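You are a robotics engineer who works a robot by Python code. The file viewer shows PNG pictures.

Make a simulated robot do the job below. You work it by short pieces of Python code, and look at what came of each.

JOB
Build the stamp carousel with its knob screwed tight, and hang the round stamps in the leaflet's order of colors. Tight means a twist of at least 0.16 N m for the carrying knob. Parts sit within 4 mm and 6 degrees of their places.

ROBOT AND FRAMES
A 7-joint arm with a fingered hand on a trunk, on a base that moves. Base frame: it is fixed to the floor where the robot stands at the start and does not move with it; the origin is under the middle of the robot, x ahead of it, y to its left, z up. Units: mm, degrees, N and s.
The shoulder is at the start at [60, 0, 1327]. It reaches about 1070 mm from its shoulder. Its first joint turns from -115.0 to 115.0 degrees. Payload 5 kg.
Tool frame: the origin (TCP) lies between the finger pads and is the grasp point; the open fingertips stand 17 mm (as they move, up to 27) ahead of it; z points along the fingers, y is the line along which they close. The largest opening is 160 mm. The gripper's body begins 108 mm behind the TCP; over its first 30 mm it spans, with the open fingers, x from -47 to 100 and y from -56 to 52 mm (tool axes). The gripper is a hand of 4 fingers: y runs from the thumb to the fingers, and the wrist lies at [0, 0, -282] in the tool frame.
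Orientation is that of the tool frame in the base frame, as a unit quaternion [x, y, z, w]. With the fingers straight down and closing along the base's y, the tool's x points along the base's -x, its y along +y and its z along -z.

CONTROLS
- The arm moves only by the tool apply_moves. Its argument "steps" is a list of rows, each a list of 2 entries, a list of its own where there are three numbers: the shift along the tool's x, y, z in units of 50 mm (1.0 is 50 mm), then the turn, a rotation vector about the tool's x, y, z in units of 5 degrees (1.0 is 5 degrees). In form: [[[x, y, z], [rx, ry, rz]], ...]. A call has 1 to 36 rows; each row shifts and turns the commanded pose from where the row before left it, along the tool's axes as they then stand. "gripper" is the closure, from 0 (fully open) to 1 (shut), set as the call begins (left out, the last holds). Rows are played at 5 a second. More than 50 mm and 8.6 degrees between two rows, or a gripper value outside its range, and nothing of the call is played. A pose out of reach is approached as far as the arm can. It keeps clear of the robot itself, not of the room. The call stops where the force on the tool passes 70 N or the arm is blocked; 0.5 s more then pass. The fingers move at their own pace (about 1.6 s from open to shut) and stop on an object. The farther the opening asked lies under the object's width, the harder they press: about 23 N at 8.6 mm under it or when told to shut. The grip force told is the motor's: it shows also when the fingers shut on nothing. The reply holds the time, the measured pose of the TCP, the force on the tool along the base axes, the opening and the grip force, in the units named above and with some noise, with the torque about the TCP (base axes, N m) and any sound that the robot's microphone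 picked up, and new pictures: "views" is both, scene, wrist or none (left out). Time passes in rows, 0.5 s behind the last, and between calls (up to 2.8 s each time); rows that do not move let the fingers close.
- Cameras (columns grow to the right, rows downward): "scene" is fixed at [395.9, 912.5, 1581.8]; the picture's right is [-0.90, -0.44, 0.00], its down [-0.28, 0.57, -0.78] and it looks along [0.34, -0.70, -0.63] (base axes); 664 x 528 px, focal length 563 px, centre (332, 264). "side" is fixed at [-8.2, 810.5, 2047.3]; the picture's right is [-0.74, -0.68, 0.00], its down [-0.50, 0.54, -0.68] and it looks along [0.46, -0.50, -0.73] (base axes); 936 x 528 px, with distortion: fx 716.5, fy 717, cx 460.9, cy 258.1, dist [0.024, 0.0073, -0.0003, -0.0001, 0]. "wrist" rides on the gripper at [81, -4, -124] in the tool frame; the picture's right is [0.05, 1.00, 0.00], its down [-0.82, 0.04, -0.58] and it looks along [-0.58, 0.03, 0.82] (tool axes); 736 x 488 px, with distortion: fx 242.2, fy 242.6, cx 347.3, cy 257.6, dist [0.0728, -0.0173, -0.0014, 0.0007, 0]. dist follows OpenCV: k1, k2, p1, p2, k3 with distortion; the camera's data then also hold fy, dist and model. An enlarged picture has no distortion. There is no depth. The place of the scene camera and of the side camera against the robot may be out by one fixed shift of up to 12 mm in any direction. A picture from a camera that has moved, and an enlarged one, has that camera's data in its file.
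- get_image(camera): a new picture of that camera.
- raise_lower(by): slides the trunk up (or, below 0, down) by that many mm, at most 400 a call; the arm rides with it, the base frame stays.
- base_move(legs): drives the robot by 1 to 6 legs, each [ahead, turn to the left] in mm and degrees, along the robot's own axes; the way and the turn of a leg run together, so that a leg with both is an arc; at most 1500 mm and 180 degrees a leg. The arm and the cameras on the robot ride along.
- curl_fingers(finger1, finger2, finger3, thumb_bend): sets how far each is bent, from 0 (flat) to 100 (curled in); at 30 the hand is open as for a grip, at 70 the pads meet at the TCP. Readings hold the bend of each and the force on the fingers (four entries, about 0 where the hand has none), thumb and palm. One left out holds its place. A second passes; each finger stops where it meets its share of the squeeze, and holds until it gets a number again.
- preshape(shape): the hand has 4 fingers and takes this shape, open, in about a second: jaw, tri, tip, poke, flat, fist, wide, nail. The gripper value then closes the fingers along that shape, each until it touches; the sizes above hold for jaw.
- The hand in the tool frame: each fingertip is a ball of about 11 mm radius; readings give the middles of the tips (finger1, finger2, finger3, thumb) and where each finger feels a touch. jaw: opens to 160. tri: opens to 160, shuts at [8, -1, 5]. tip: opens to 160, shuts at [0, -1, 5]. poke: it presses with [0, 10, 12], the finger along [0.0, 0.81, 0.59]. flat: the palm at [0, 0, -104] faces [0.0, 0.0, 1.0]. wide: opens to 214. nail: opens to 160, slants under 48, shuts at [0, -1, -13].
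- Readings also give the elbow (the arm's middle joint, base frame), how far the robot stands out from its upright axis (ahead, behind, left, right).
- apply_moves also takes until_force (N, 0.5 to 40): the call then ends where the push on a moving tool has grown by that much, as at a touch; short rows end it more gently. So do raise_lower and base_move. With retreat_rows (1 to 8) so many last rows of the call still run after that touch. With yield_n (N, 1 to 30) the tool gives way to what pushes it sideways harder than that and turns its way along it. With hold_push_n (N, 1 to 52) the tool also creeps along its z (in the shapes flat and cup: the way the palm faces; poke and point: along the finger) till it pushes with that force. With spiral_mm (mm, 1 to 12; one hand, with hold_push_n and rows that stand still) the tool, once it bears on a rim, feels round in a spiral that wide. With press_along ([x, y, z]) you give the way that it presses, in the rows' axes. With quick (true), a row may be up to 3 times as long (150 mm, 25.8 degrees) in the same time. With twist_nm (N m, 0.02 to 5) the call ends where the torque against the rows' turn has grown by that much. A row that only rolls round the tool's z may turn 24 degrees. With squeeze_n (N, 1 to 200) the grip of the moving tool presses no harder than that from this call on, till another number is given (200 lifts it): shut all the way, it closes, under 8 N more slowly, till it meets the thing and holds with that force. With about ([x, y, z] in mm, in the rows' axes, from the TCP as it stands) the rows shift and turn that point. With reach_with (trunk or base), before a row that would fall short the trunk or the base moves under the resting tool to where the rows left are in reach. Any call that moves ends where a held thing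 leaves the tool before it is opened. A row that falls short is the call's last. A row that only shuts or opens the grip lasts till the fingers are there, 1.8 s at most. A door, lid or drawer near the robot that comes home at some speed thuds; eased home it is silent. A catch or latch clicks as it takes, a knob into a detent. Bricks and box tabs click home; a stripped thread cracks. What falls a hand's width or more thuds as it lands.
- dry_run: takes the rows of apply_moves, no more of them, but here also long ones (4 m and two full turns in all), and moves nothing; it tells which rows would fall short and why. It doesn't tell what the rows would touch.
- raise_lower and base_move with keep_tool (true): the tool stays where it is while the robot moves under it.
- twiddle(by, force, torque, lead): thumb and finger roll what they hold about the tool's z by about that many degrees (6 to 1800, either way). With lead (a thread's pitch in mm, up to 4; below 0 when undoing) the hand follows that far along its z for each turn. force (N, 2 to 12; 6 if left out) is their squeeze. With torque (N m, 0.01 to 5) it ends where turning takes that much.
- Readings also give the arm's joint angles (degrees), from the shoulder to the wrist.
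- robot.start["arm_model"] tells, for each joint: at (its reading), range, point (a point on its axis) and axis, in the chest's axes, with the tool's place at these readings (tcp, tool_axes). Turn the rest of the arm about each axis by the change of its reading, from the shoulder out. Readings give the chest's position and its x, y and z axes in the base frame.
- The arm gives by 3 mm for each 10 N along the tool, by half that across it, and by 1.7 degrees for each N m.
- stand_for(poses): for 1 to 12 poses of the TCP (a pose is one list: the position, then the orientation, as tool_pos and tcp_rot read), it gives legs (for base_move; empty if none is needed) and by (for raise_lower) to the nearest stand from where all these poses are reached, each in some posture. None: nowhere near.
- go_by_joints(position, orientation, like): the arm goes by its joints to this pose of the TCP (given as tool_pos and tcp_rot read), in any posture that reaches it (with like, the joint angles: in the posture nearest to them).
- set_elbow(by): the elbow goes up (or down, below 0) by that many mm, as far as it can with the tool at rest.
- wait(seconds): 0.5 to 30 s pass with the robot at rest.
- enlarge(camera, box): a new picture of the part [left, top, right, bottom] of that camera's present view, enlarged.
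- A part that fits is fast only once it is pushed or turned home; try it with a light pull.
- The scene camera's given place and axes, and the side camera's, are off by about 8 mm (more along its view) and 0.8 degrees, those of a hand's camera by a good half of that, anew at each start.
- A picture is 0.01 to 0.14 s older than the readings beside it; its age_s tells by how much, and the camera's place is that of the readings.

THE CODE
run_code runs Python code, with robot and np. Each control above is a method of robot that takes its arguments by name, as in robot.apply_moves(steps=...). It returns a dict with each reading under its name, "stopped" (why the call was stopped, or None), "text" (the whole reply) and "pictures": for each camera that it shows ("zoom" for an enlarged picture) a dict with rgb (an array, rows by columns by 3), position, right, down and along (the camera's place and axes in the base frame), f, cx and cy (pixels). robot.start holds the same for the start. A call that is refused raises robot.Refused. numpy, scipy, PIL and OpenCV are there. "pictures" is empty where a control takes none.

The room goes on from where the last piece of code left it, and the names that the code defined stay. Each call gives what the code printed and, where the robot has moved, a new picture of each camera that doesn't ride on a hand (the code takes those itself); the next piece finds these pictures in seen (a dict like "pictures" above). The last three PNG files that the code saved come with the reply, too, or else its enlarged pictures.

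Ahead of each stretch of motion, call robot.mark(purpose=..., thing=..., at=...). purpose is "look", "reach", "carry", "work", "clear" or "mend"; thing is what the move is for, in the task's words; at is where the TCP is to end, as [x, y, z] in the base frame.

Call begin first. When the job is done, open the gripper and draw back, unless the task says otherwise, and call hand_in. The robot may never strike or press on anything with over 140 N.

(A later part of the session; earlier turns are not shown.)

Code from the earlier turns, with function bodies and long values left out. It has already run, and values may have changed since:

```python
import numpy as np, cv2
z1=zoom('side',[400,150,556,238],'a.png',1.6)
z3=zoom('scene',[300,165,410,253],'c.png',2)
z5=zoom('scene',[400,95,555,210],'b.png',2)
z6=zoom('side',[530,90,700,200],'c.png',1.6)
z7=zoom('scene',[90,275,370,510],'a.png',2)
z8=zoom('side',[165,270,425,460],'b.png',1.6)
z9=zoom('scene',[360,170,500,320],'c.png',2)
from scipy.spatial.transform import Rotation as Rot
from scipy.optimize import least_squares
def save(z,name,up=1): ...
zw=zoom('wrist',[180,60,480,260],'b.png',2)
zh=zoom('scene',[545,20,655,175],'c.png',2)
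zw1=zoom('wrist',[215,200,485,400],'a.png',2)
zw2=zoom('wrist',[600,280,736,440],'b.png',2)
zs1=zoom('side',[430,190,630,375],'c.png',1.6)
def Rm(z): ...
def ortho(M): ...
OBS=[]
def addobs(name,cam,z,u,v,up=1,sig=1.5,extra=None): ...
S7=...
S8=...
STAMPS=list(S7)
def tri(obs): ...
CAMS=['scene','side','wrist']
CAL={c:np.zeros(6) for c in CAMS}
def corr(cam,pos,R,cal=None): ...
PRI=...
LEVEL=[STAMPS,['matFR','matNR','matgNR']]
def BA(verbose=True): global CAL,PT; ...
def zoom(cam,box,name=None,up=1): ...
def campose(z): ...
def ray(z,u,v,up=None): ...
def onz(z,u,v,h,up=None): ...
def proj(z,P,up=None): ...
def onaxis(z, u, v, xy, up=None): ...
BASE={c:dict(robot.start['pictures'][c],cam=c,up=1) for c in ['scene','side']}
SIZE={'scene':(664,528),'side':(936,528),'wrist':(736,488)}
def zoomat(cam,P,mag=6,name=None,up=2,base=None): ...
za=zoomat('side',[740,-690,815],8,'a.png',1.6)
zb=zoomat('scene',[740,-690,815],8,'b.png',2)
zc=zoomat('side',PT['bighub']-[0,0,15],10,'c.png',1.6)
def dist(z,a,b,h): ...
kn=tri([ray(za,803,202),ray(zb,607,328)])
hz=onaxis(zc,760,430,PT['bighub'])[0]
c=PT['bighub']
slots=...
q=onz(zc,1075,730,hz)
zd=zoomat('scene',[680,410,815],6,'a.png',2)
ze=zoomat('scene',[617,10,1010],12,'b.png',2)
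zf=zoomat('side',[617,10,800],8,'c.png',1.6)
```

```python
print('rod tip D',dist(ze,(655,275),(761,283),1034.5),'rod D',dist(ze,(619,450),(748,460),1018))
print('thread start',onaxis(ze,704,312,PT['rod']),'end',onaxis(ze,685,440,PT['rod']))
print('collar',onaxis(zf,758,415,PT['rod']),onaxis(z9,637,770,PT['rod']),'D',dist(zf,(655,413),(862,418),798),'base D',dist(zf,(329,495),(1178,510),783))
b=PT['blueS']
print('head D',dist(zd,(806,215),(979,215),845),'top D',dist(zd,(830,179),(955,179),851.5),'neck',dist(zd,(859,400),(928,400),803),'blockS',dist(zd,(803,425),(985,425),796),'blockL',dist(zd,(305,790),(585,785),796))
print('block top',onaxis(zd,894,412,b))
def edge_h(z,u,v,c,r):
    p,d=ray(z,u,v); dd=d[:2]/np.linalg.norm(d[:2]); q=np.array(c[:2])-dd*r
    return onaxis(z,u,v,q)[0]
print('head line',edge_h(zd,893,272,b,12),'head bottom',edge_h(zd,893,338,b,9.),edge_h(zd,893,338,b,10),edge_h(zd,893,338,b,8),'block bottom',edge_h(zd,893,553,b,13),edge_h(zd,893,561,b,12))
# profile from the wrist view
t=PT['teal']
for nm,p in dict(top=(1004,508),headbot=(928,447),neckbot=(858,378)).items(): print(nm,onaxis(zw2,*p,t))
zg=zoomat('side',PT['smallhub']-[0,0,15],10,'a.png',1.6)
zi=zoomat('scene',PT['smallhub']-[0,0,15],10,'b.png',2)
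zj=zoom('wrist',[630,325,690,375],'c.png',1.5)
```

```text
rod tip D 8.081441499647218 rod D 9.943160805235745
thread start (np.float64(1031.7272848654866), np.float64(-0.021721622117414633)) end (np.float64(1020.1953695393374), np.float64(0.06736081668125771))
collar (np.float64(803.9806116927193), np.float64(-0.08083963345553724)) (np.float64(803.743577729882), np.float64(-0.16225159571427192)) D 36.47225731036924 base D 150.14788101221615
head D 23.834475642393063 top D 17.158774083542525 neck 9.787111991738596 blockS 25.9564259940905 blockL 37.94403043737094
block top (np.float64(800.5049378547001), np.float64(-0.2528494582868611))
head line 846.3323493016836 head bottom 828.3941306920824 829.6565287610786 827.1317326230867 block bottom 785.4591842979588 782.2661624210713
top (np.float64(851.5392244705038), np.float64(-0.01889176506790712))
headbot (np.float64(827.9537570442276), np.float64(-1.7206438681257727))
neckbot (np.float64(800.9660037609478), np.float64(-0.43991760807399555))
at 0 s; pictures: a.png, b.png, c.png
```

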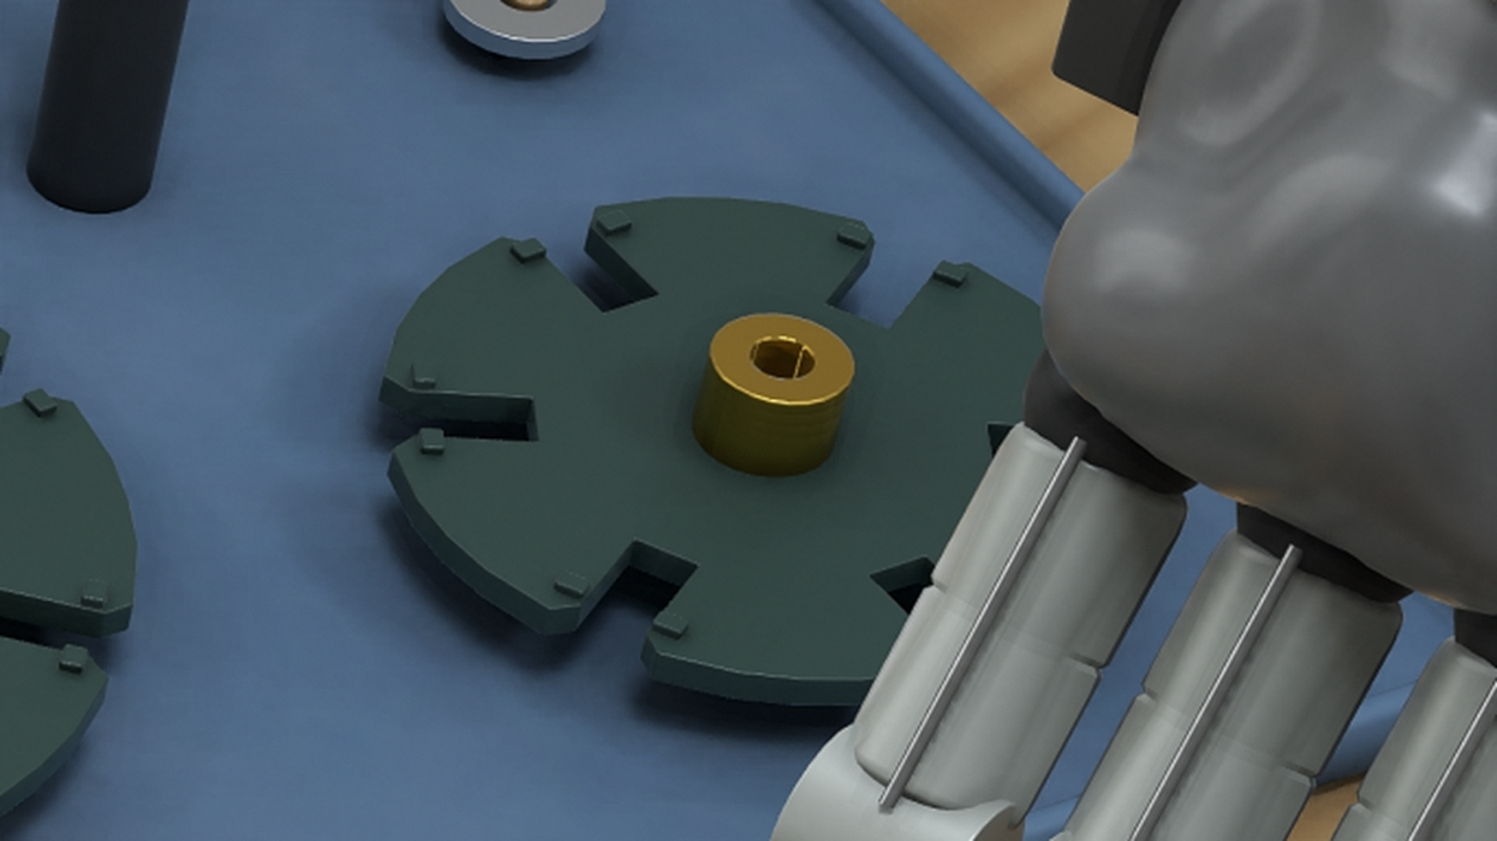

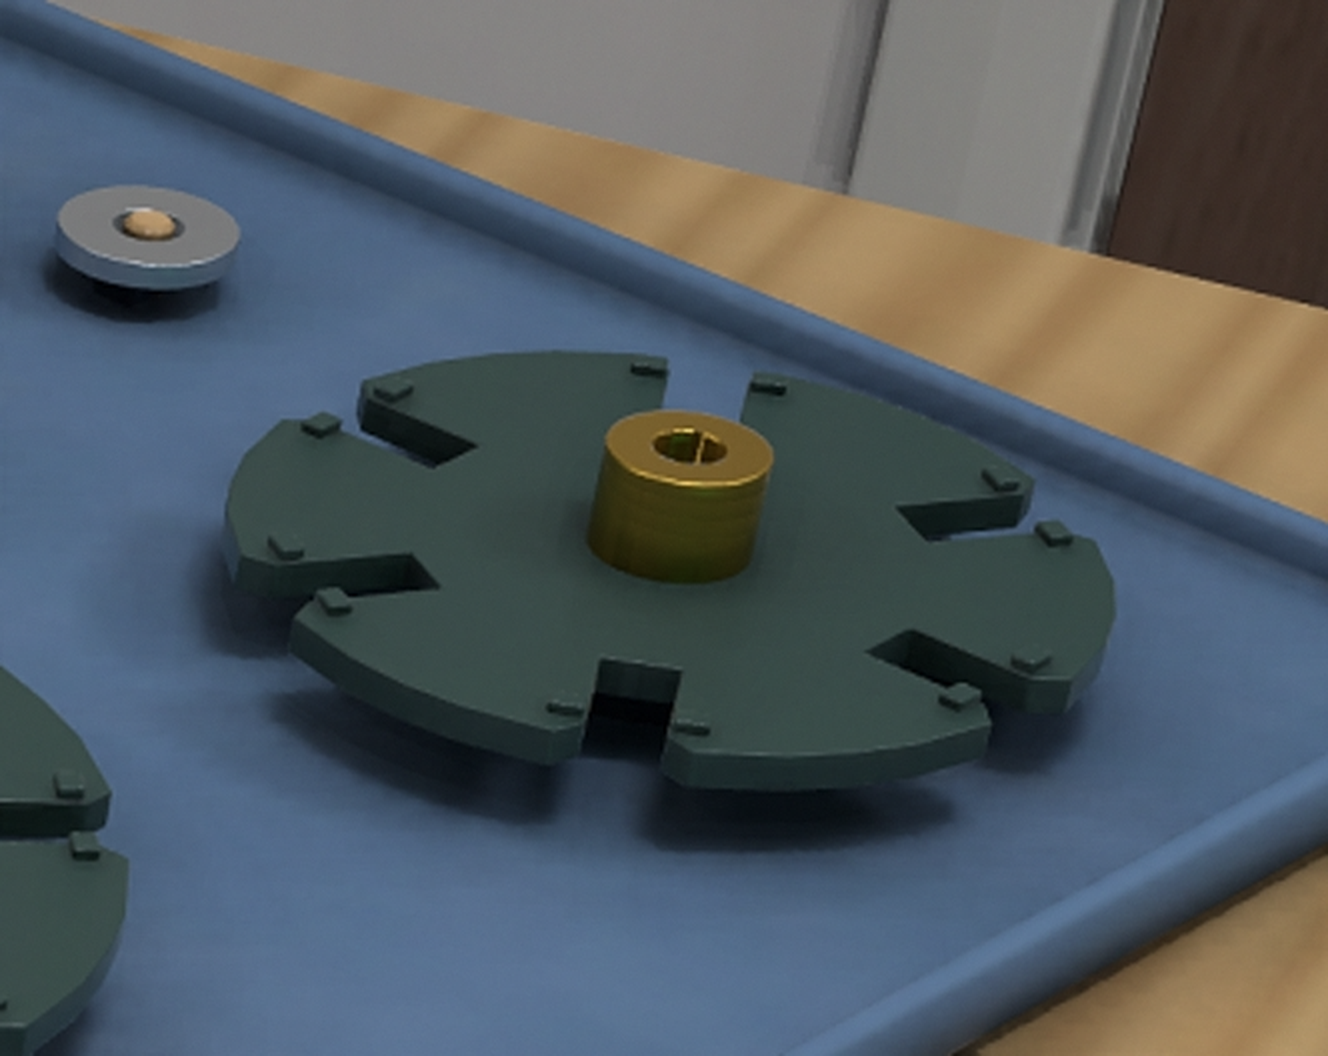

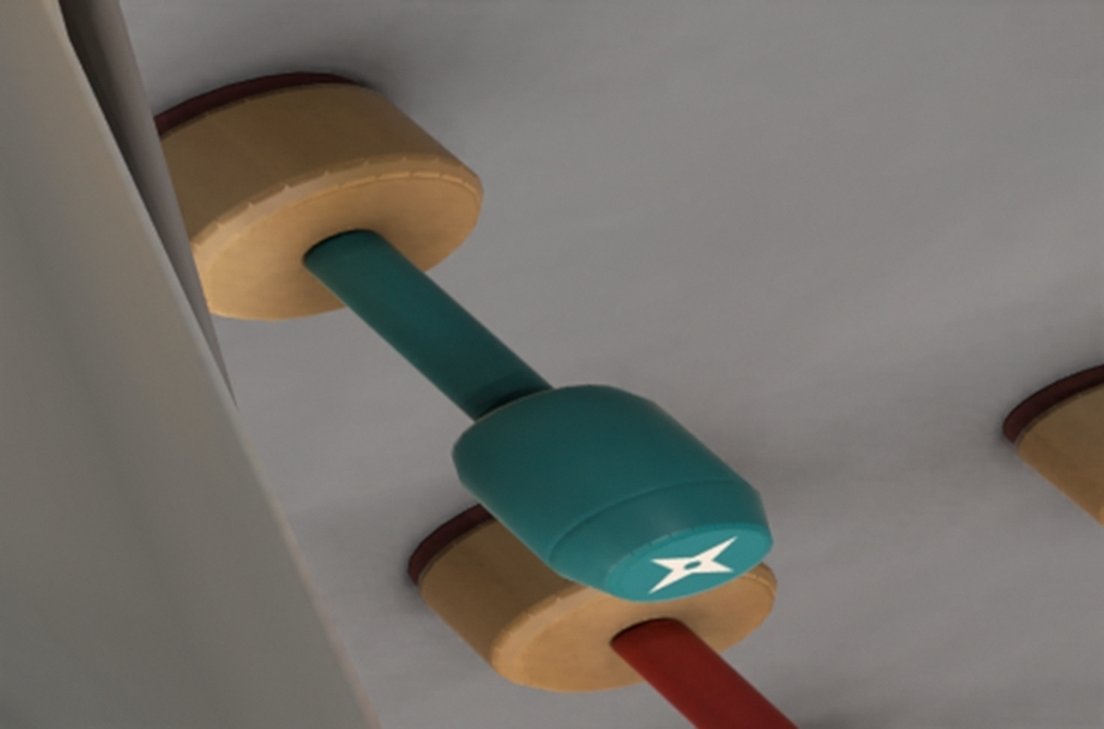

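```python
c=PT['smallhub']; hz=c[2]-15.9
for a,b in [((604,312),(658,294)),((828,304),(889,329)),((531,398),(538,440)),((636,540),(698,566)),((870,576),(927,558))]:
    A,B=onz(zg,*a,hz),onz(zg,*b,hz); m=(A+B)/2-c
    print('slot w',np.linalg.norm(A-B).round(1),'r',np.hypot(*m[:2]).round(1),'ang',np.degrees(np.arctan2(m[1],m[0])).round(1))
for p in [(710,197),(385,375),(760,677)]:
    m=onz(zg,*p,hz)-c; print('rim',np.hypot(*m[:2]).round(1))
sc,sd=BASE['scene'],BASE['side']
print('table corners',onz(sd,752,167,774),onz(sd,580,72,774),onz(sd,118,340,774),onz(sd,300,500,774),onz(sc,355,500,774),onz(sc,572,143,774))
print('leaf top',tri([ray(sc,345,93),ray(sd,477,94)]),tri([ray(sc,230,164),ray(sd,332,169)]))
print('sill',tri([ray(sc,313,104),ray(sd,455,90)]))
zk=zoom('side',[540,300,936,528],'a.png',1.6)
zl=zoom('scene',[480,380,664,528],'b.png',1.5)
zm=zoom('wrist',[340,0,640,120],'c.png',1.5)
```

```text
slot w 11.3 r 37.7 ang -22.1
slot w 11.4 r 37.7 ang -83.9
slot w 11.2 r 38.3 ang 38.1
slot w 11.4 r 38.9 ang 98.3
slot w 11.5 r 39.4 ang 157.2
rim 63.1
rim 63.5
rim 65.0
table corners [ 425.45 -833.25  774.  ] [1046.2  -890.74  774.  ] [1171.58  639.24  774.  ] [591.33 598.72 774.  ] [553.52 505.07 774.  ] [ 433.73 -835.11  774.  ]
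leaf top [ 954.24 -293.65 1037.27] [ 999.7   127.17 1039.92]
sill [1069.39 -339.67  970.81]
at 0 s; pictures: a.png, b.png, c.png
```

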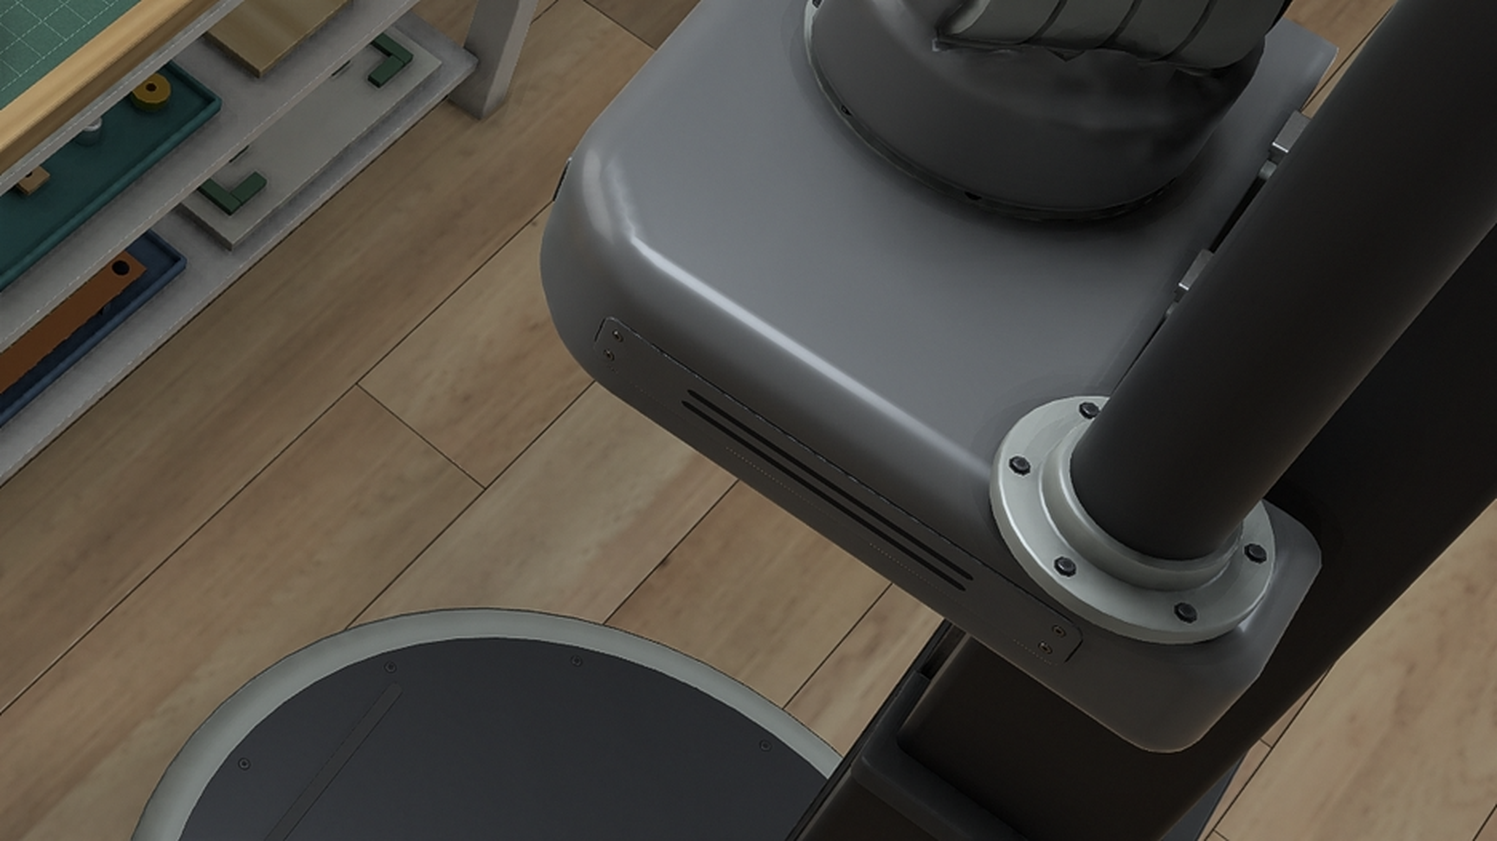

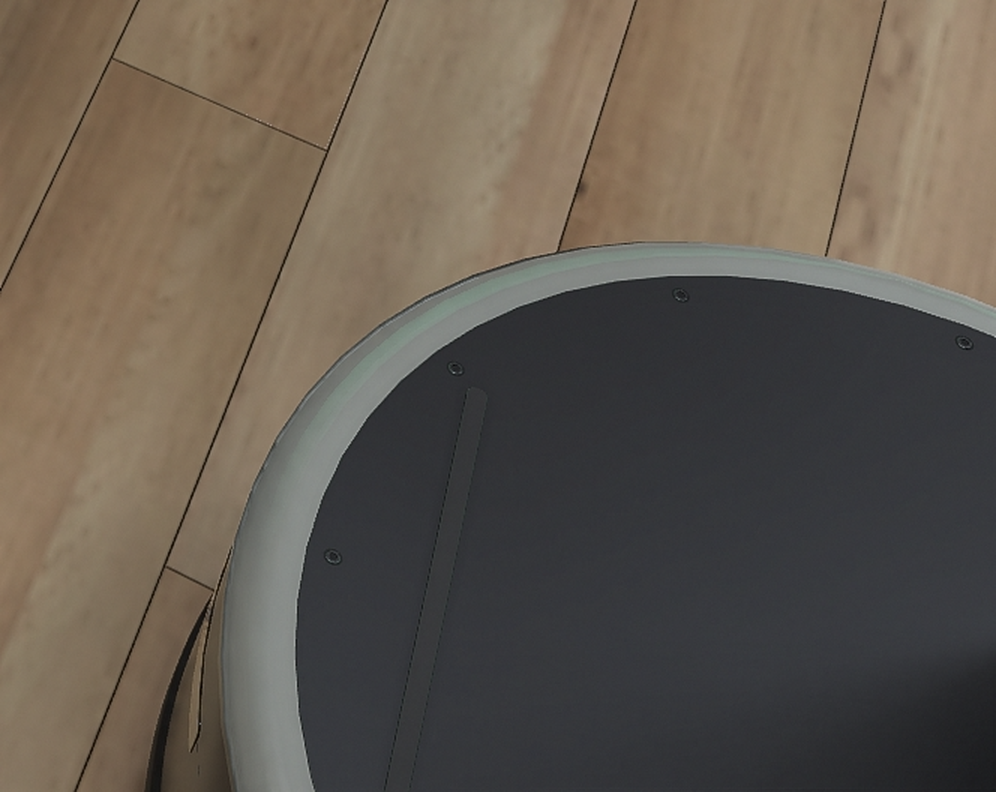

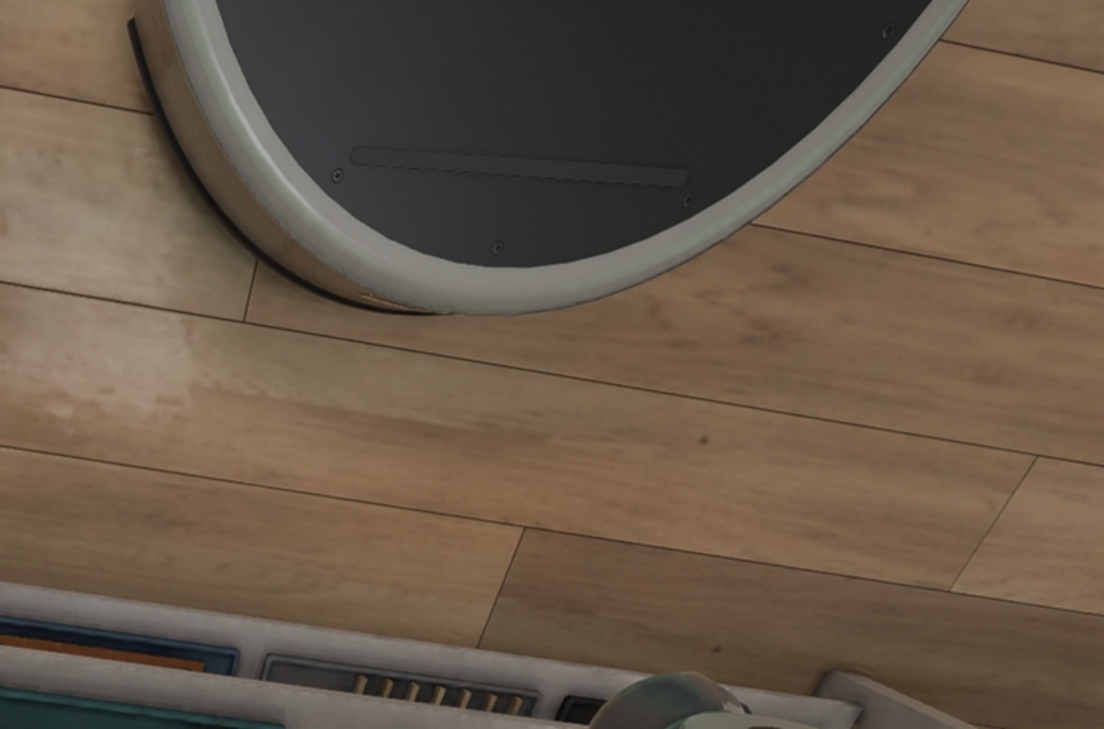

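```python
zw['cam']='wrist';zw['up']=2
def ob(name,z,u,v,sig=1.5): addobs(name,z['cam'],z,u,v,z['up'],sig)
ob('fl1',zl,113,58);ob('fl2',zl,327,150);ob('fl1',zk,358,383);ob('fl2',zk,486,489);ob('fl2',zw,674,61);ob('fl1',zw,663,267)
ob('fl3',zl,166,567);ob('fl3',zm,245,321);ob('fl3',zw,1092,129)
ob('sc1',zl,333,556);ob('sc1',zk,244,764);ob('sc1',zm,498,247)
ob('sc2',zl,456,368);ob('sc2',zk,390,666);ob('sc2',zm,337,175)
ob('sc3',zl,681,295);ob('sc3',zk,576,661)
ob('sc4',zl,964,342);ob('sc4',zk,765,745)
for n in ['fl1','fl2','fl3']: PRI[n]=([0,0,0],[1e5,1e5,0.5])
LEVEL.append(['sc1','sc2','sc3','sc4'])
BA()
h=PT['sc1'][2]
for p in [(220,680),(232,550),(280,435),(400,312),(560,252),(700,243),(830,258),(990,306)]:
    print(onz(zl,*p,h-10))
print('bumper',onz(zl,148,780,80),onz(zm,130,22,80),onz(zm,250,258,80))
print('leg',onz(zk,483,119,0))
```

```text
cost 8.891971358341875 90
scene [ 9.07 -3.01 14.71  0.02 -0.18 -0.11] [4.9  3.73 4.23 0.15 0.2  0.19]
side [ 6.83 -1.73  5.91 -0.29 -0.24  0.08] [5.54 4.41 4.88 0.15 0.2  0.21]
wrist [-2.61 -0.37  0.09  0.08 -0.29  0.33] [2.31 1.49 1.79 0.13 0.19 0.22]
bighub [ 746.68 -507.81  818.41] [1.81 3.   1.96]
black [903.48 512.91 854.13] [3.75 3.87 2.16]
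blackT [ 745.87 -663.88  858.97] [2.37 3.81 2.44]
blueL [716.27 509.53 854.15] [3.54 3.41 2.14]
blueS [664.98 364.19 854.18] [2.95 3.14 2.09]
brassT [ 796.03 -683.88  876.4 ] [2.52 4.   2.54]
f1 [ 355.69 -249.35 1011.22] [1.   2.35 1.84]
f2 [ 386.26 -248.84 1011.85] [1.   2.41 1.87]
f3 [ 416.47 -248.8  1012.18] [1.01 2.43 1.9 ]
fl1 [ 426.1  -470.64   -0.01] [2.72 3.76 0.49]
fl2 [ 288.   -458.24   -0.02] [2.68 3.7  0.49]
fl3 [ 315.67 -131.98   -0.03] [2.67 3.41 0.49]
greenL [692.26 444.1  854.15] [3.27 3.29 2.14]
greenS [906.92 392.92 854.16] [3.34 3.79 2.14]
leafL [848.26 142.3  778.28] [2.87 3.83 3.24]
leafR [ 801.7  -271.22  783.05] [1.55 3.03 1.87]
matFR [ 811.64 -322.49  777.66] [1.64 3.11 1.58]
matNR [ 494.56 -294.47  777.68] [1.17 2.38 1.55]
matgNR [ 504.36 -285.8   777.64] [1.17 2.39 1.55]
orange [928.86 572.64 854.14] [4.01 4.01 2.17]
pink [891.7  277.38 854.17] [2.94 3.67 2.14]
purple [753.14 577.61 854.15] [3.84 3.58 2.14]
redL [836.22 425.86 854.18] [3.34 3.6  2.13]
redS [796.6  488.51 854.17] [3.54 3.58 2.14]
rod [ 615.02    8.82 1035.84] [1.62 2.65 1.92]
sc1 [259.72  -1.24 261.16] [2.39 3.04 1.82]
sc2 [ 224.4  -129.81  261.16] [2.19 3.12 1.82]
sc3 [ 129.62 -222.81  261.16] [2.21 3.39 1.83]
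sc4 [   0.98 -256.83  261.16] [2.37 3.62 1.83]
smallhub [ 611.16 -660.26  819.15] [2.2  3.51 2.29]
teal [742.03 306.43 854.18] [2.79 3.23 2.09]
washer [ 710.69 -744.83  796.15] [2.63 4.08 2.59]
white [819.16 589.85 854.15] [3.96 3.74 2.14]
yellowL [893.4  331.9  854.15] [3.12 3.71 2.14]
yellowS [863.86 232.84 854.17] [2.75 3.57 2.13]
[293.59  76.34 251.16]
[302.1    9.78 251.16]
[293.87 -61.31 251.16]
[ 253.45 -158.08  251.16]
[ 186.01 -231.03  251.16]
[ 122.22 -268.74  251.16]
[  61.65 -288.76  251.16]
[ -12.78 -294.14  251.16]
bumper [301.82  38.62  80.  ] [ 121.21 -274.22   80.  ] [ 268.2  -150.31   80.  ]
leg [ 499.72 -794.6     0.  ]
at 0 s; pictures: none, as the robot has not moved
```

```python
AM=robot.start['arm_model']
def FK(q,chest=np.array([0,0,1326.5]),head=0.):
    T=np.eye(4); pts=[]
    for i in range(7):
        a=np.array(AM['axis'][i]);a/=np.linalg.norm(a);p=np.array(AM['point'][i])
        pts.append(T[:3,:3]@p+T[:3,3])
        Ri=Rot.from_rotvec(a*np.radians(q[i]-AM['at'][i])).as_matrix()
        Ti=np.eye(4);Ti[:3,:3]=Ri;Ti[:3,3]=p-Ri@p; T=T@Ti
    H=Rot.from_euler('z',head,degrees=True).as_matrix()
    return chest+H@(T[:3,:3]@AM['tcp']+T[:3,3]), H@T[:3,:3]@np.array(AM['tool_axes']).T, [chest+H@p for p in pts]
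def ORI(psi,tilt=0.):
    # psi: world bearing of the tool's x (camera side); tilt>0 leans the hand toward the camera side
    R0=np.array([[1,0,0],[0,-1,0],[0,0,-1.]])
    return (Rot.from_euler('z',psi,degrees=True)*Rot.from_euler('y',tilt,degrees=True)).as_matrix()@R0
def psi_tilt(R):
    y=R[:,1]; psi=np.degrees(np.arctan2(y[1],y[0]))+90
    Q=Rot.from_euler('z',-psi,degrees=True).as_matrix()@R
    return (psi+180)%360-180, np.degrees(np.arctan2(-Q[0,2],-Q[2,2])), np.degrees(np.arcsin(y[2]))
LO,HI=np.array(AM['range']).T
def IK(p,R,q0,chest=np.array([0,0,1326.5]),head=0.):
    q0=np.array(q0,float)
    def f(q):
        P,Q,_=FK(q,chest,head)
        return np.r_[P-p,300*Rot.from_matrix(ortho(Q)@R.T).as_rotvec(),0.02*(q-q0)]
    s=least_squares(f,np.clip(q0,LO+.1,HI-.1),bounds=(LO,HI))
    return s.x,np.linalg.norm(s.fun[:6])
print(ORI(180),psi_tilt(ORI(135,35)),ORI(180,35)[:,2])
S=dict(robot.start)
for i in range(4):
    r=robot.get_image(camera='wrist'); print([k for k in r if k not in('pictures',)],r['pictures']['wrist']['position'],np.round(r['pictures']['wrist']['along'],4).tolist())
print(robot.stand_for(poses=[[746,-664,850]+Rot.from_matrix(ORI(136,38)).as_quat().tolist(),[615,9,1110]+Rot.from_matrix(ORI(180,38)).as_quat().tolist(),[615,9,870]+Rot.from_matrix(ORI(180,38)).as_quat().tolist()])['text'])
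```

```text
[[-1.  0.  0.]
 [ 0.  1.  0.]
 [ 0.  0. -1.]] (np.float64(135.0), np.float64(35.000000000000014), np.float64(0.0)) [ 0.57 -0.   -0.82]
['stopped', 'text', 'taken'] [ 305.2 -344.7 1151.2] [0.577, 0.0308, -0.8162]
['stopped', 'text', 'taken'] [ 305.2 -344.7 1151.2] [0.577, 0.0308, -0.8162]
['stopped', 'text', 'taken'] [ 305.2 -344.7 1151.2] [0.577, 0.0308, -0.8162]
['stopped', 'text', 'taken'] [ 305.2 -344.7 1151.2] [0.577, 0.0308, -0.8162]
legs: [[0.0, -45.0], [212.1, 0.0], [0.0, 45.0]]
by: -100.0
at 0 s; pictures: scene, side
```

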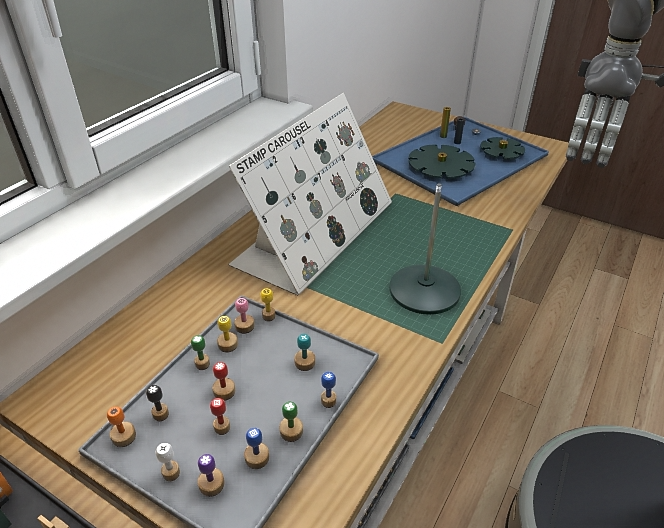

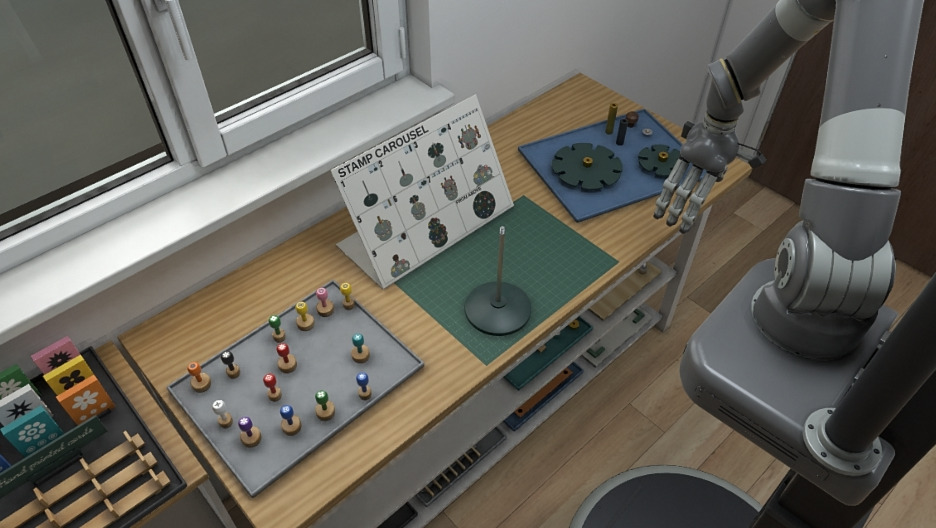

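```python
def pose(p,R): return [float(v) for v in p]+Rot.from_matrix(R).as_quat().tolist()
for t in (40,45,48):
    print(t,robot.stand_for(poses=[pose([746,-664,848],ORI(136,t)),pose([746,-664,960],ORI(136,t)),pose([615,9,1110],ORI(200,t)),pose([615,9,870],ORI(200,t))])['text'].replace('\n',' '))
q0=S['joint angles']
for ch,hd in [((0,0,1126),0),((150,0,1326),0),((150,0,1226),0)]:
    q=q0
    print(ch)
    for p,R in [([746,-664,848],ORI(136,42)),([746,-664,960],ORI(136,42)),([615,9,1110],ORI(200,42)),([615,9,870],ORI(200,42)),([747,-508,814],ORI(143,38)),([615,9,1060],ORI(200,38))]:
        q,e=IK(np.array(p,float),R,q,np.array(ch,float),hd); print(q.round(0),round(e,1),FK(q,np.array(ch,float),hd)[2][3].round(0))
```

```text
40 legs: [[0.0, -71.6], [237.2, 0.0], [0.0, 71.6]] by: 0.0
45 legs: [[0.0, -63.4], [167.7, 0.0], [0.0, 63.4]] by: -100.0
48 legs: [[0.0, -63.4], [167.7, 0.0], [0.0, 63.4]] by: -100.0
(0, 0, 1126)
[ 45.  78.   4.  34. -13.  30. -96.] 0.0 [ 334. -272. 1167.]
[ 45.  69.   3.  35. -14.  39. -99.] 0.0 [ 327. -264. 1227.]
[  28.   -0.   19.  125.   43.   29. -166.] 0.0 [  97.   -5. 1513.]
[  55.   44.   51.  133.   22.  -22. -145.] 0.0 [ 250. -215. 1388.]
[  32.   63.   -8.   69.   22.   13. -112.] 0.0 [ 365. -195. 1267.]
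[  23.    5.   16.  126.   41.   24. -163.] 0.0 [ 130.  -17. 1508.]
(150, 0, 1326)
[  60.   83.   13.   59.    3.   -2. -111.] 0.0 [ 413. -331. 1334.]
[  59.   69.   11.   70.    4.    1. -109.] 0.0 [ 407. -319. 1431.]
[  80.   35.   70.  147.   33.  -11. -162.] 48.7 [ 287. -222. 1636.]
[  73.   88.   39.  140.   10.  -54. -163.] 0.0 [ 350. -362. 1312.]
[  71.   83.   35.   83.   40.  -25. -159.] 0.0 [ 358. -359. 1338.]
[  73.   46.   63.  147.   44.  -25. -172.] 36.9 [ 328. -270. 1580.]
(150, 0, 1226)
[  60.   70.   11.   69.    3.    1. -109.] 0.0 [ 408. -321. 1322.]
[  59.   58.    9.   74.    2.    8. -109.] 0.0 [ 396. -294. 1399.]
[ -47.  -14.  -57.  147.   45.   15. -172.] 33.1 [ 185.  -76. 1607.]
[  47.   53.   28.  147.   -4.  -49. -116.] 18.5 [ 448. -227. 1433.]
[  55.   63.   12.   92.   10.  -13. -109.] 0.0 [ 426. -290. 1368.]
[ -84.  -18.  -92.  147.   27.    5. -151.] 32.7 [ 238. -123. 1594.]
at 0 s; pictures: scene, side
```

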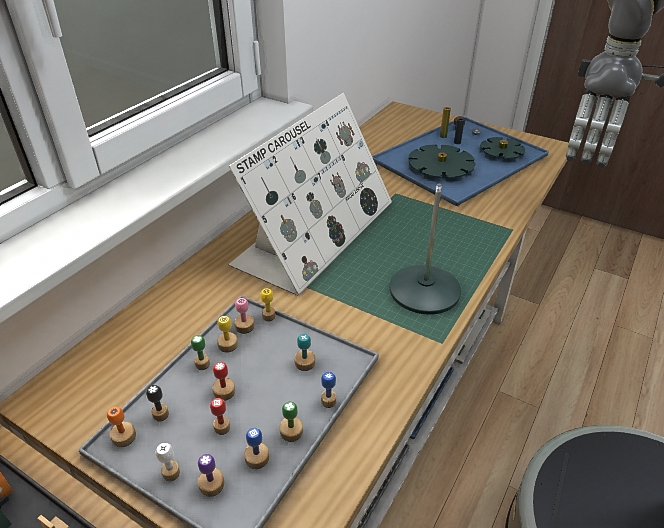

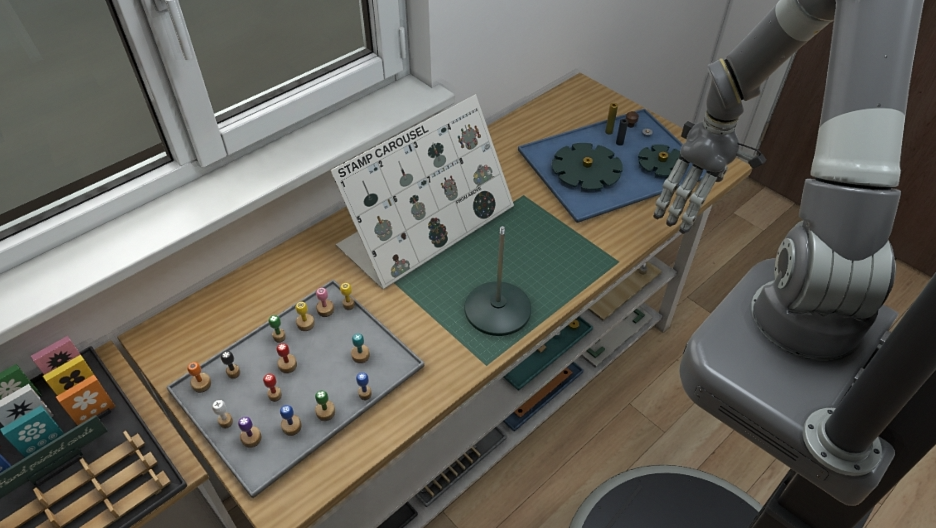

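```python
LOG=[]
CMD=dict(p=np.array([385.9,-341.2,1027.3]),psi=180.,tilt=0.,R=ORI(180,0))
def brief(r,full=False):
    global S
    S=r; LOG.append({k:v for k,v in r.items() if k not in('pictures',)})
    R=Rot.from_quat(r['tcp_rot']).as_matrix()
    er=np.degrees(Rot.from_matrix(R@CMD['R'].T).as_rotvec())
    print('t',r['time_s'],'stop',r['stopped'],'pos',r['tool_pos'],'d',np.array(r['tool_pos'])-CMD['p'],'drot',er,'F',r['ft_force'],'T',r['torque'],'w',r['gripper_width'],'gf',r['gripper_force'])
    print('   q',r['joint angles'],'chest',r['chest position'],'ff',r['finger forces'],'tips',r['fingertips'][1],r['fingertips'][3])
    ex={k:v for k,v in r.items() if k not in robot.start and k!='taken'}
    if ex: print('   ',ex)
    if full: print(r['text'])
    return r
def sync(rot=False):
    CMD['p']=np.array(S['tool_pos'],float)
    if rot:
        CMD['R']=Rot.from_quat(S['tcp_rot']).as_matrix(); a,b,_=psi_tilt(CMD['R'])
        CMD['psi']+=(a-CMD['psi']+180)%360-180; CMD['tilt']=b
def plan(wps,v=45.,w=8.2,blend=40.,ramp=2.0,start=None):
    st=start or CMD
    pts=[np.r_[st['p'],st['psi'],st['tilt']]]
    for q in wps:
        q=list(q); 
        if len(q)==3: q+=list(pts[-1][3:])
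        elif len(q)==4: q+=[pts[-1][4]]
        pts.append(np.array(q,float))
    bl=[blend]*(len(pts)-2) if np.isscalar(blend) else blend
    D=[pts[0]]
    for i in range(1,len(pts)-1):
        a,b,c=pts[i-1:i+2]
        la,lc=np.linalg.norm((a-b)[:3]),np.linalg.norm((c-b)[:3])
        fa=min(bl[i-1]/max(la,1e-6),0.5 if i>1 else 0.9); fc=min(bl[i-1]/max(lc,1e-6),0.5 if i<len(pts)-2 else 0.9)
        A,C=b+(a-b)*fa,b+(c-b)*fc
        D+=list(np.linspace(D[-1],A,30)[1:])
        for t in np.linspace(0,1,25)[1:]: D.append((1-t)**2*A+2*t*(1-t)*b+t*t*C)
    D+=list(np.linspace(D[-1],pts[-1],30)[1:]); D=np.array(D)
    dd=np.diff(D,axis=0); ds=np.maximum(np.linalg.norm(dd[:,:3],axis=1)/v,np.hypot(dd[:,3],dd[:,4])/w)
    s=np.r_[0,np.cumsum(ds)]; L=s[-1]
    for N in range(1,200):
        i=np.arange(N)+0.5
        sp=np.minimum(1,np.minimum(i,N-i)/ramp) if ramp>0 else np.ones(N)
        if sp.sum()>=L: break
    ss=np.cumsum(sp)/sp.sum()*L
    return np.array([[np.interp(x,s,D[:,k]) for k in range(5)] for x in ss])
def rows_of(W,start=None):
    st=start or CMD; p,R=st['p'],st['R']; rows=[]
    for q in W:
        R2=ORI(q[3],q[4])
        rows.append([(R.T@(q[:3]-p)/50).tolist(),(np.degrees(Rot.from_matrix(R.T@R2).as_rotvec())/5).tolist()])
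        p,R=q[:3],R2
    return rows
def run(W,still=0,quiet=False,**kw):
    rows=rows_of(W)+[[[0,0,0],[0,0,0]]]*still
    assert len(rows)<=36,len(rows)
    r=robot.apply_moves(steps=rows,**kw)
    if len(W):
        q=W[-1]; CMD.update(p=q[:3].copy(),psi=q[3],tilt=q[4],R=ORI(q[3],q[4]))
    brief(r)
    if r['stopped']: print(r['text'][:600])
    return r
def go(wps,v=45.,w=8.2,blend=40.,ramp=2.0,**kw): return run(plan(wps,v,w,blend,ramp),**kw)
def dry(wps,**kw):
    W=plan(wps,**kw); rows=rows_of(W)
    if len(rows)>36:
        W=W[np.linspace(0,len(W)-1,36).round().astype(int)]; rows=rows_of(W)
    print(len(W),'rows:',robot.dry_run(steps=rows)['text'])
robot.mark(purpose='reach',thing='black spacer tube',at=[746,-664,848])
r=brief(robot.raise_lower(by=-220,keep_tool=True),True)
r=brief(robot.preshape(shape='tip'),True)
dry([[700,-620,930,136,42],[746,-664,850]])
```

```text
t 3.8 stop None pos [386.4, -340.4, 1027.8] d [0.5 0.8 0.5] drot [ 0.    0.   -0.11] F [-0.7, 0.8, -0.1] T [0.05, -0.03, -0.02] w 160.2 gf 0.0
   q [61.1, 11.7, 16.5, 109.8, -22.9, 69.3, -152.0] chest [0.6, 0.2, 1106.7] ff [0.0, 0.0, 0.0, 0.0, 0.1, 0.0] tips [0.7, 90.2, 5.4] [-0.5, -92.2, 4.4]
time_s: 3.8
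tool_pos: [386.4, -340.4, 1027.8]
tcp_rot: [0.001, 1.0, 0.0, 0.0]
ft_force: [-0.7, 0.8, -0.1]
torque: [0.05, -0.03, -0.02]
gripper_width: 160.2
gripper_force: 0.0
shape: jaw
bend: [30.0, 30.0, 30.0, 30.0]
finger forces: [0.0, 0.0, 0.0, 0.0, 0.1, 0.0]
fingertips: [[30.4, 90.2, 5.6], [0.7, 90.2, 5.4], [-30.2, 90.0, 5.6], [-0.5, -92.2, 4.4]]
joint angles: [61.1, 11.7, 16.5, 109.8, -22.9, 69.3, -152.0]
elbow: [126.2, -97.4, 1479.6]
trunk travel left (down, up): [-716.0, 274.0]
robot x, y, heading: [2.9, 2.2, 0.3]
stands out: [451.0, 302.0, 345.0, 449.0]
chest position: [0.6, 0.2, 1106.7]
chest axes: [[1.0, 0.0, 0.0], [0.0, 1.0, 0.0], [0.0, 0.0, 1.0]]
t 4.7 stop None pos [385.7, -341.1, 1027.8] d [-0.2  0.1  0.5] drot [ 0.    0.   -0.11] F [0.4, 0.9, -0.8] T [-0.01, 0.02, -0.01] w 160.2 gf 0.1
   q [61.1, 11.8, 16.5, 109.8, -22.9, 69.2, -151.9] chest [0.6, 0.1, 1106.8] ff [0.0, 0.0, 0.0, 0.1, 0.0, 0.1] tips [0.7, 90.2, 5.4] [0.4, -93.0, 3.3]
time_s: 4.7
tool_pos: [385.7, -341.1, 1027.8]
tcp_rot: [0.001, 1.0, 0.0, 0.0]
ft_force: [0.4, 0.9, -0.8]
torque: [-0.01, 0.02, -0.01]
gripper_width: 160.2
gripper_force: 0.1
shape: tip
bend: [5.0, 30.0, 5.0, 27.0]
finger forces: [0.0, 0.0, 0.0, 0.1, 0.0, 0.1]
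fingertips: [[29.5, 121.3, -10.8], [0.7, 90.2, 5.4], [-30.2, 121.1, -11.9], [0.4, -93.0, 3.3]]
joint angles: [61.1, 11.8, 16.5, 109.8, -22.9, 69.2, -151.9]
elbow: [124.9, -96.1, 1478.3]
trunk travel left (down, up): [-716.0, 274.0]
robot x, y, heading: [2.9, 2.2, 0.3]
stands out: [451.0, 302.0, 345.0, 450.0]
chest position: [0.6, 0.1, 1106.8]
chest axes: [[1.0, 0.0, 0.0], [0.0, 1.0, 0.0001], [0.0, -0.0001, 1.0]]
14 rows: every row is in reach
fingertips at the last pose, as now bent (base frame): [[808.0, -556.0, 839.0], [811.0, -602.0, 846.0], [840.0, -587.0, 879.0], [683.0, -733.0, 847.0]]
at 5 s; pictures: scene, side
```

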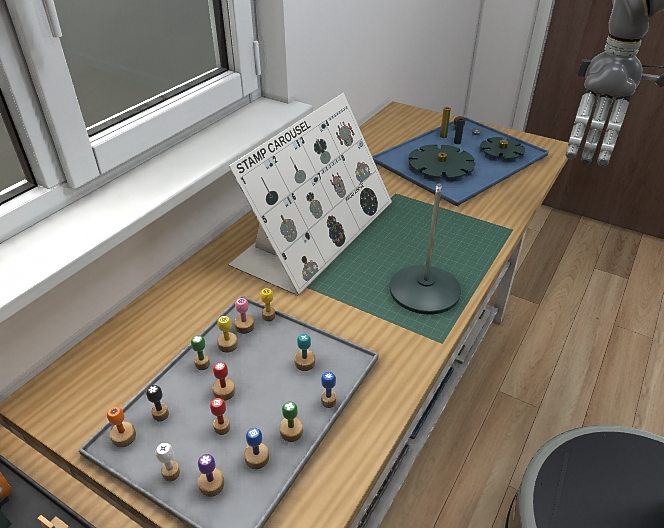

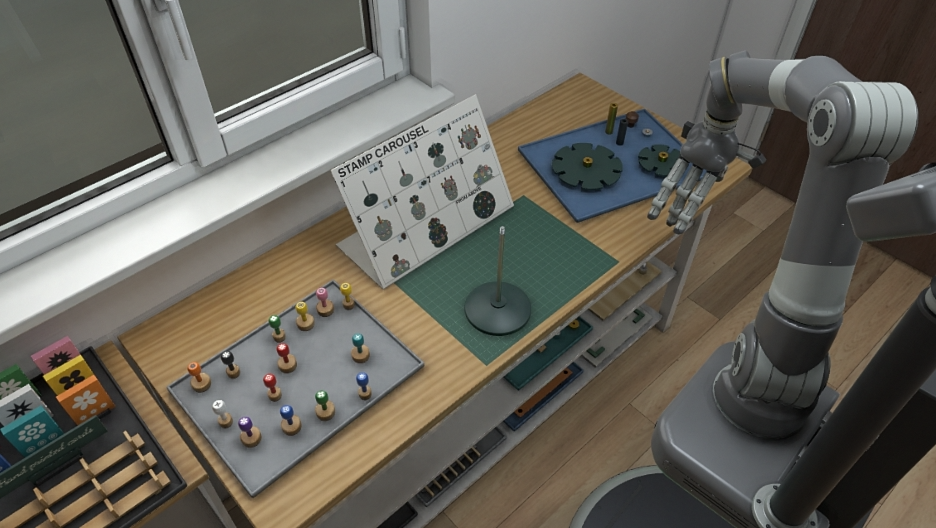

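```python
r=go([[690,-610,930,136,42],[712,-631,897]],gripper=0.70,views='wrist')
print(S['fingertips'],S['bend'])
def wpic(r=None):
    p=(r or robot.get_image(camera='wrist'))['pictures']['wrist']
    return dict(p,cam='wrist',up=1)
W=wpic(r); save(W,'a.png',2)
zw1=zoom('wrist',[200,120,500,400],'b.png',2)
```

```text
t 7.8 stop None pos [710.8, -631.0, 895.4] d [-1.2  0.  -1.6] drot [-0.05  0.11  0.33] F [0.4, 0.6, -0.2] T [0.02, 0.01, -0.03] w 47.5 gf 0.0
   q [43.5, 60.4, -1.1, 58.9, -3.0, 21.6, -97.5] chest [0.5, 0.2, 1106.8] ff [0.1, 0.1, 0.0, 0.0, 0.0, 0.0] tips [0.1, 34.2, 5.9] [-0.3, -36.1, 3.8]
    {"joints allow a turn about the tool's z of": [310.0, -100.0]}
[[29.7, 122.7, -13.0], [0.1, 34.2, 5.9], [-30.2, 125.4, -15.4], [-0.3, -36.1, 3.8]] [2.0, 58.0, 1.0, 58.0]
at 8 s; pictures: scene, side, a.png, b.png
```

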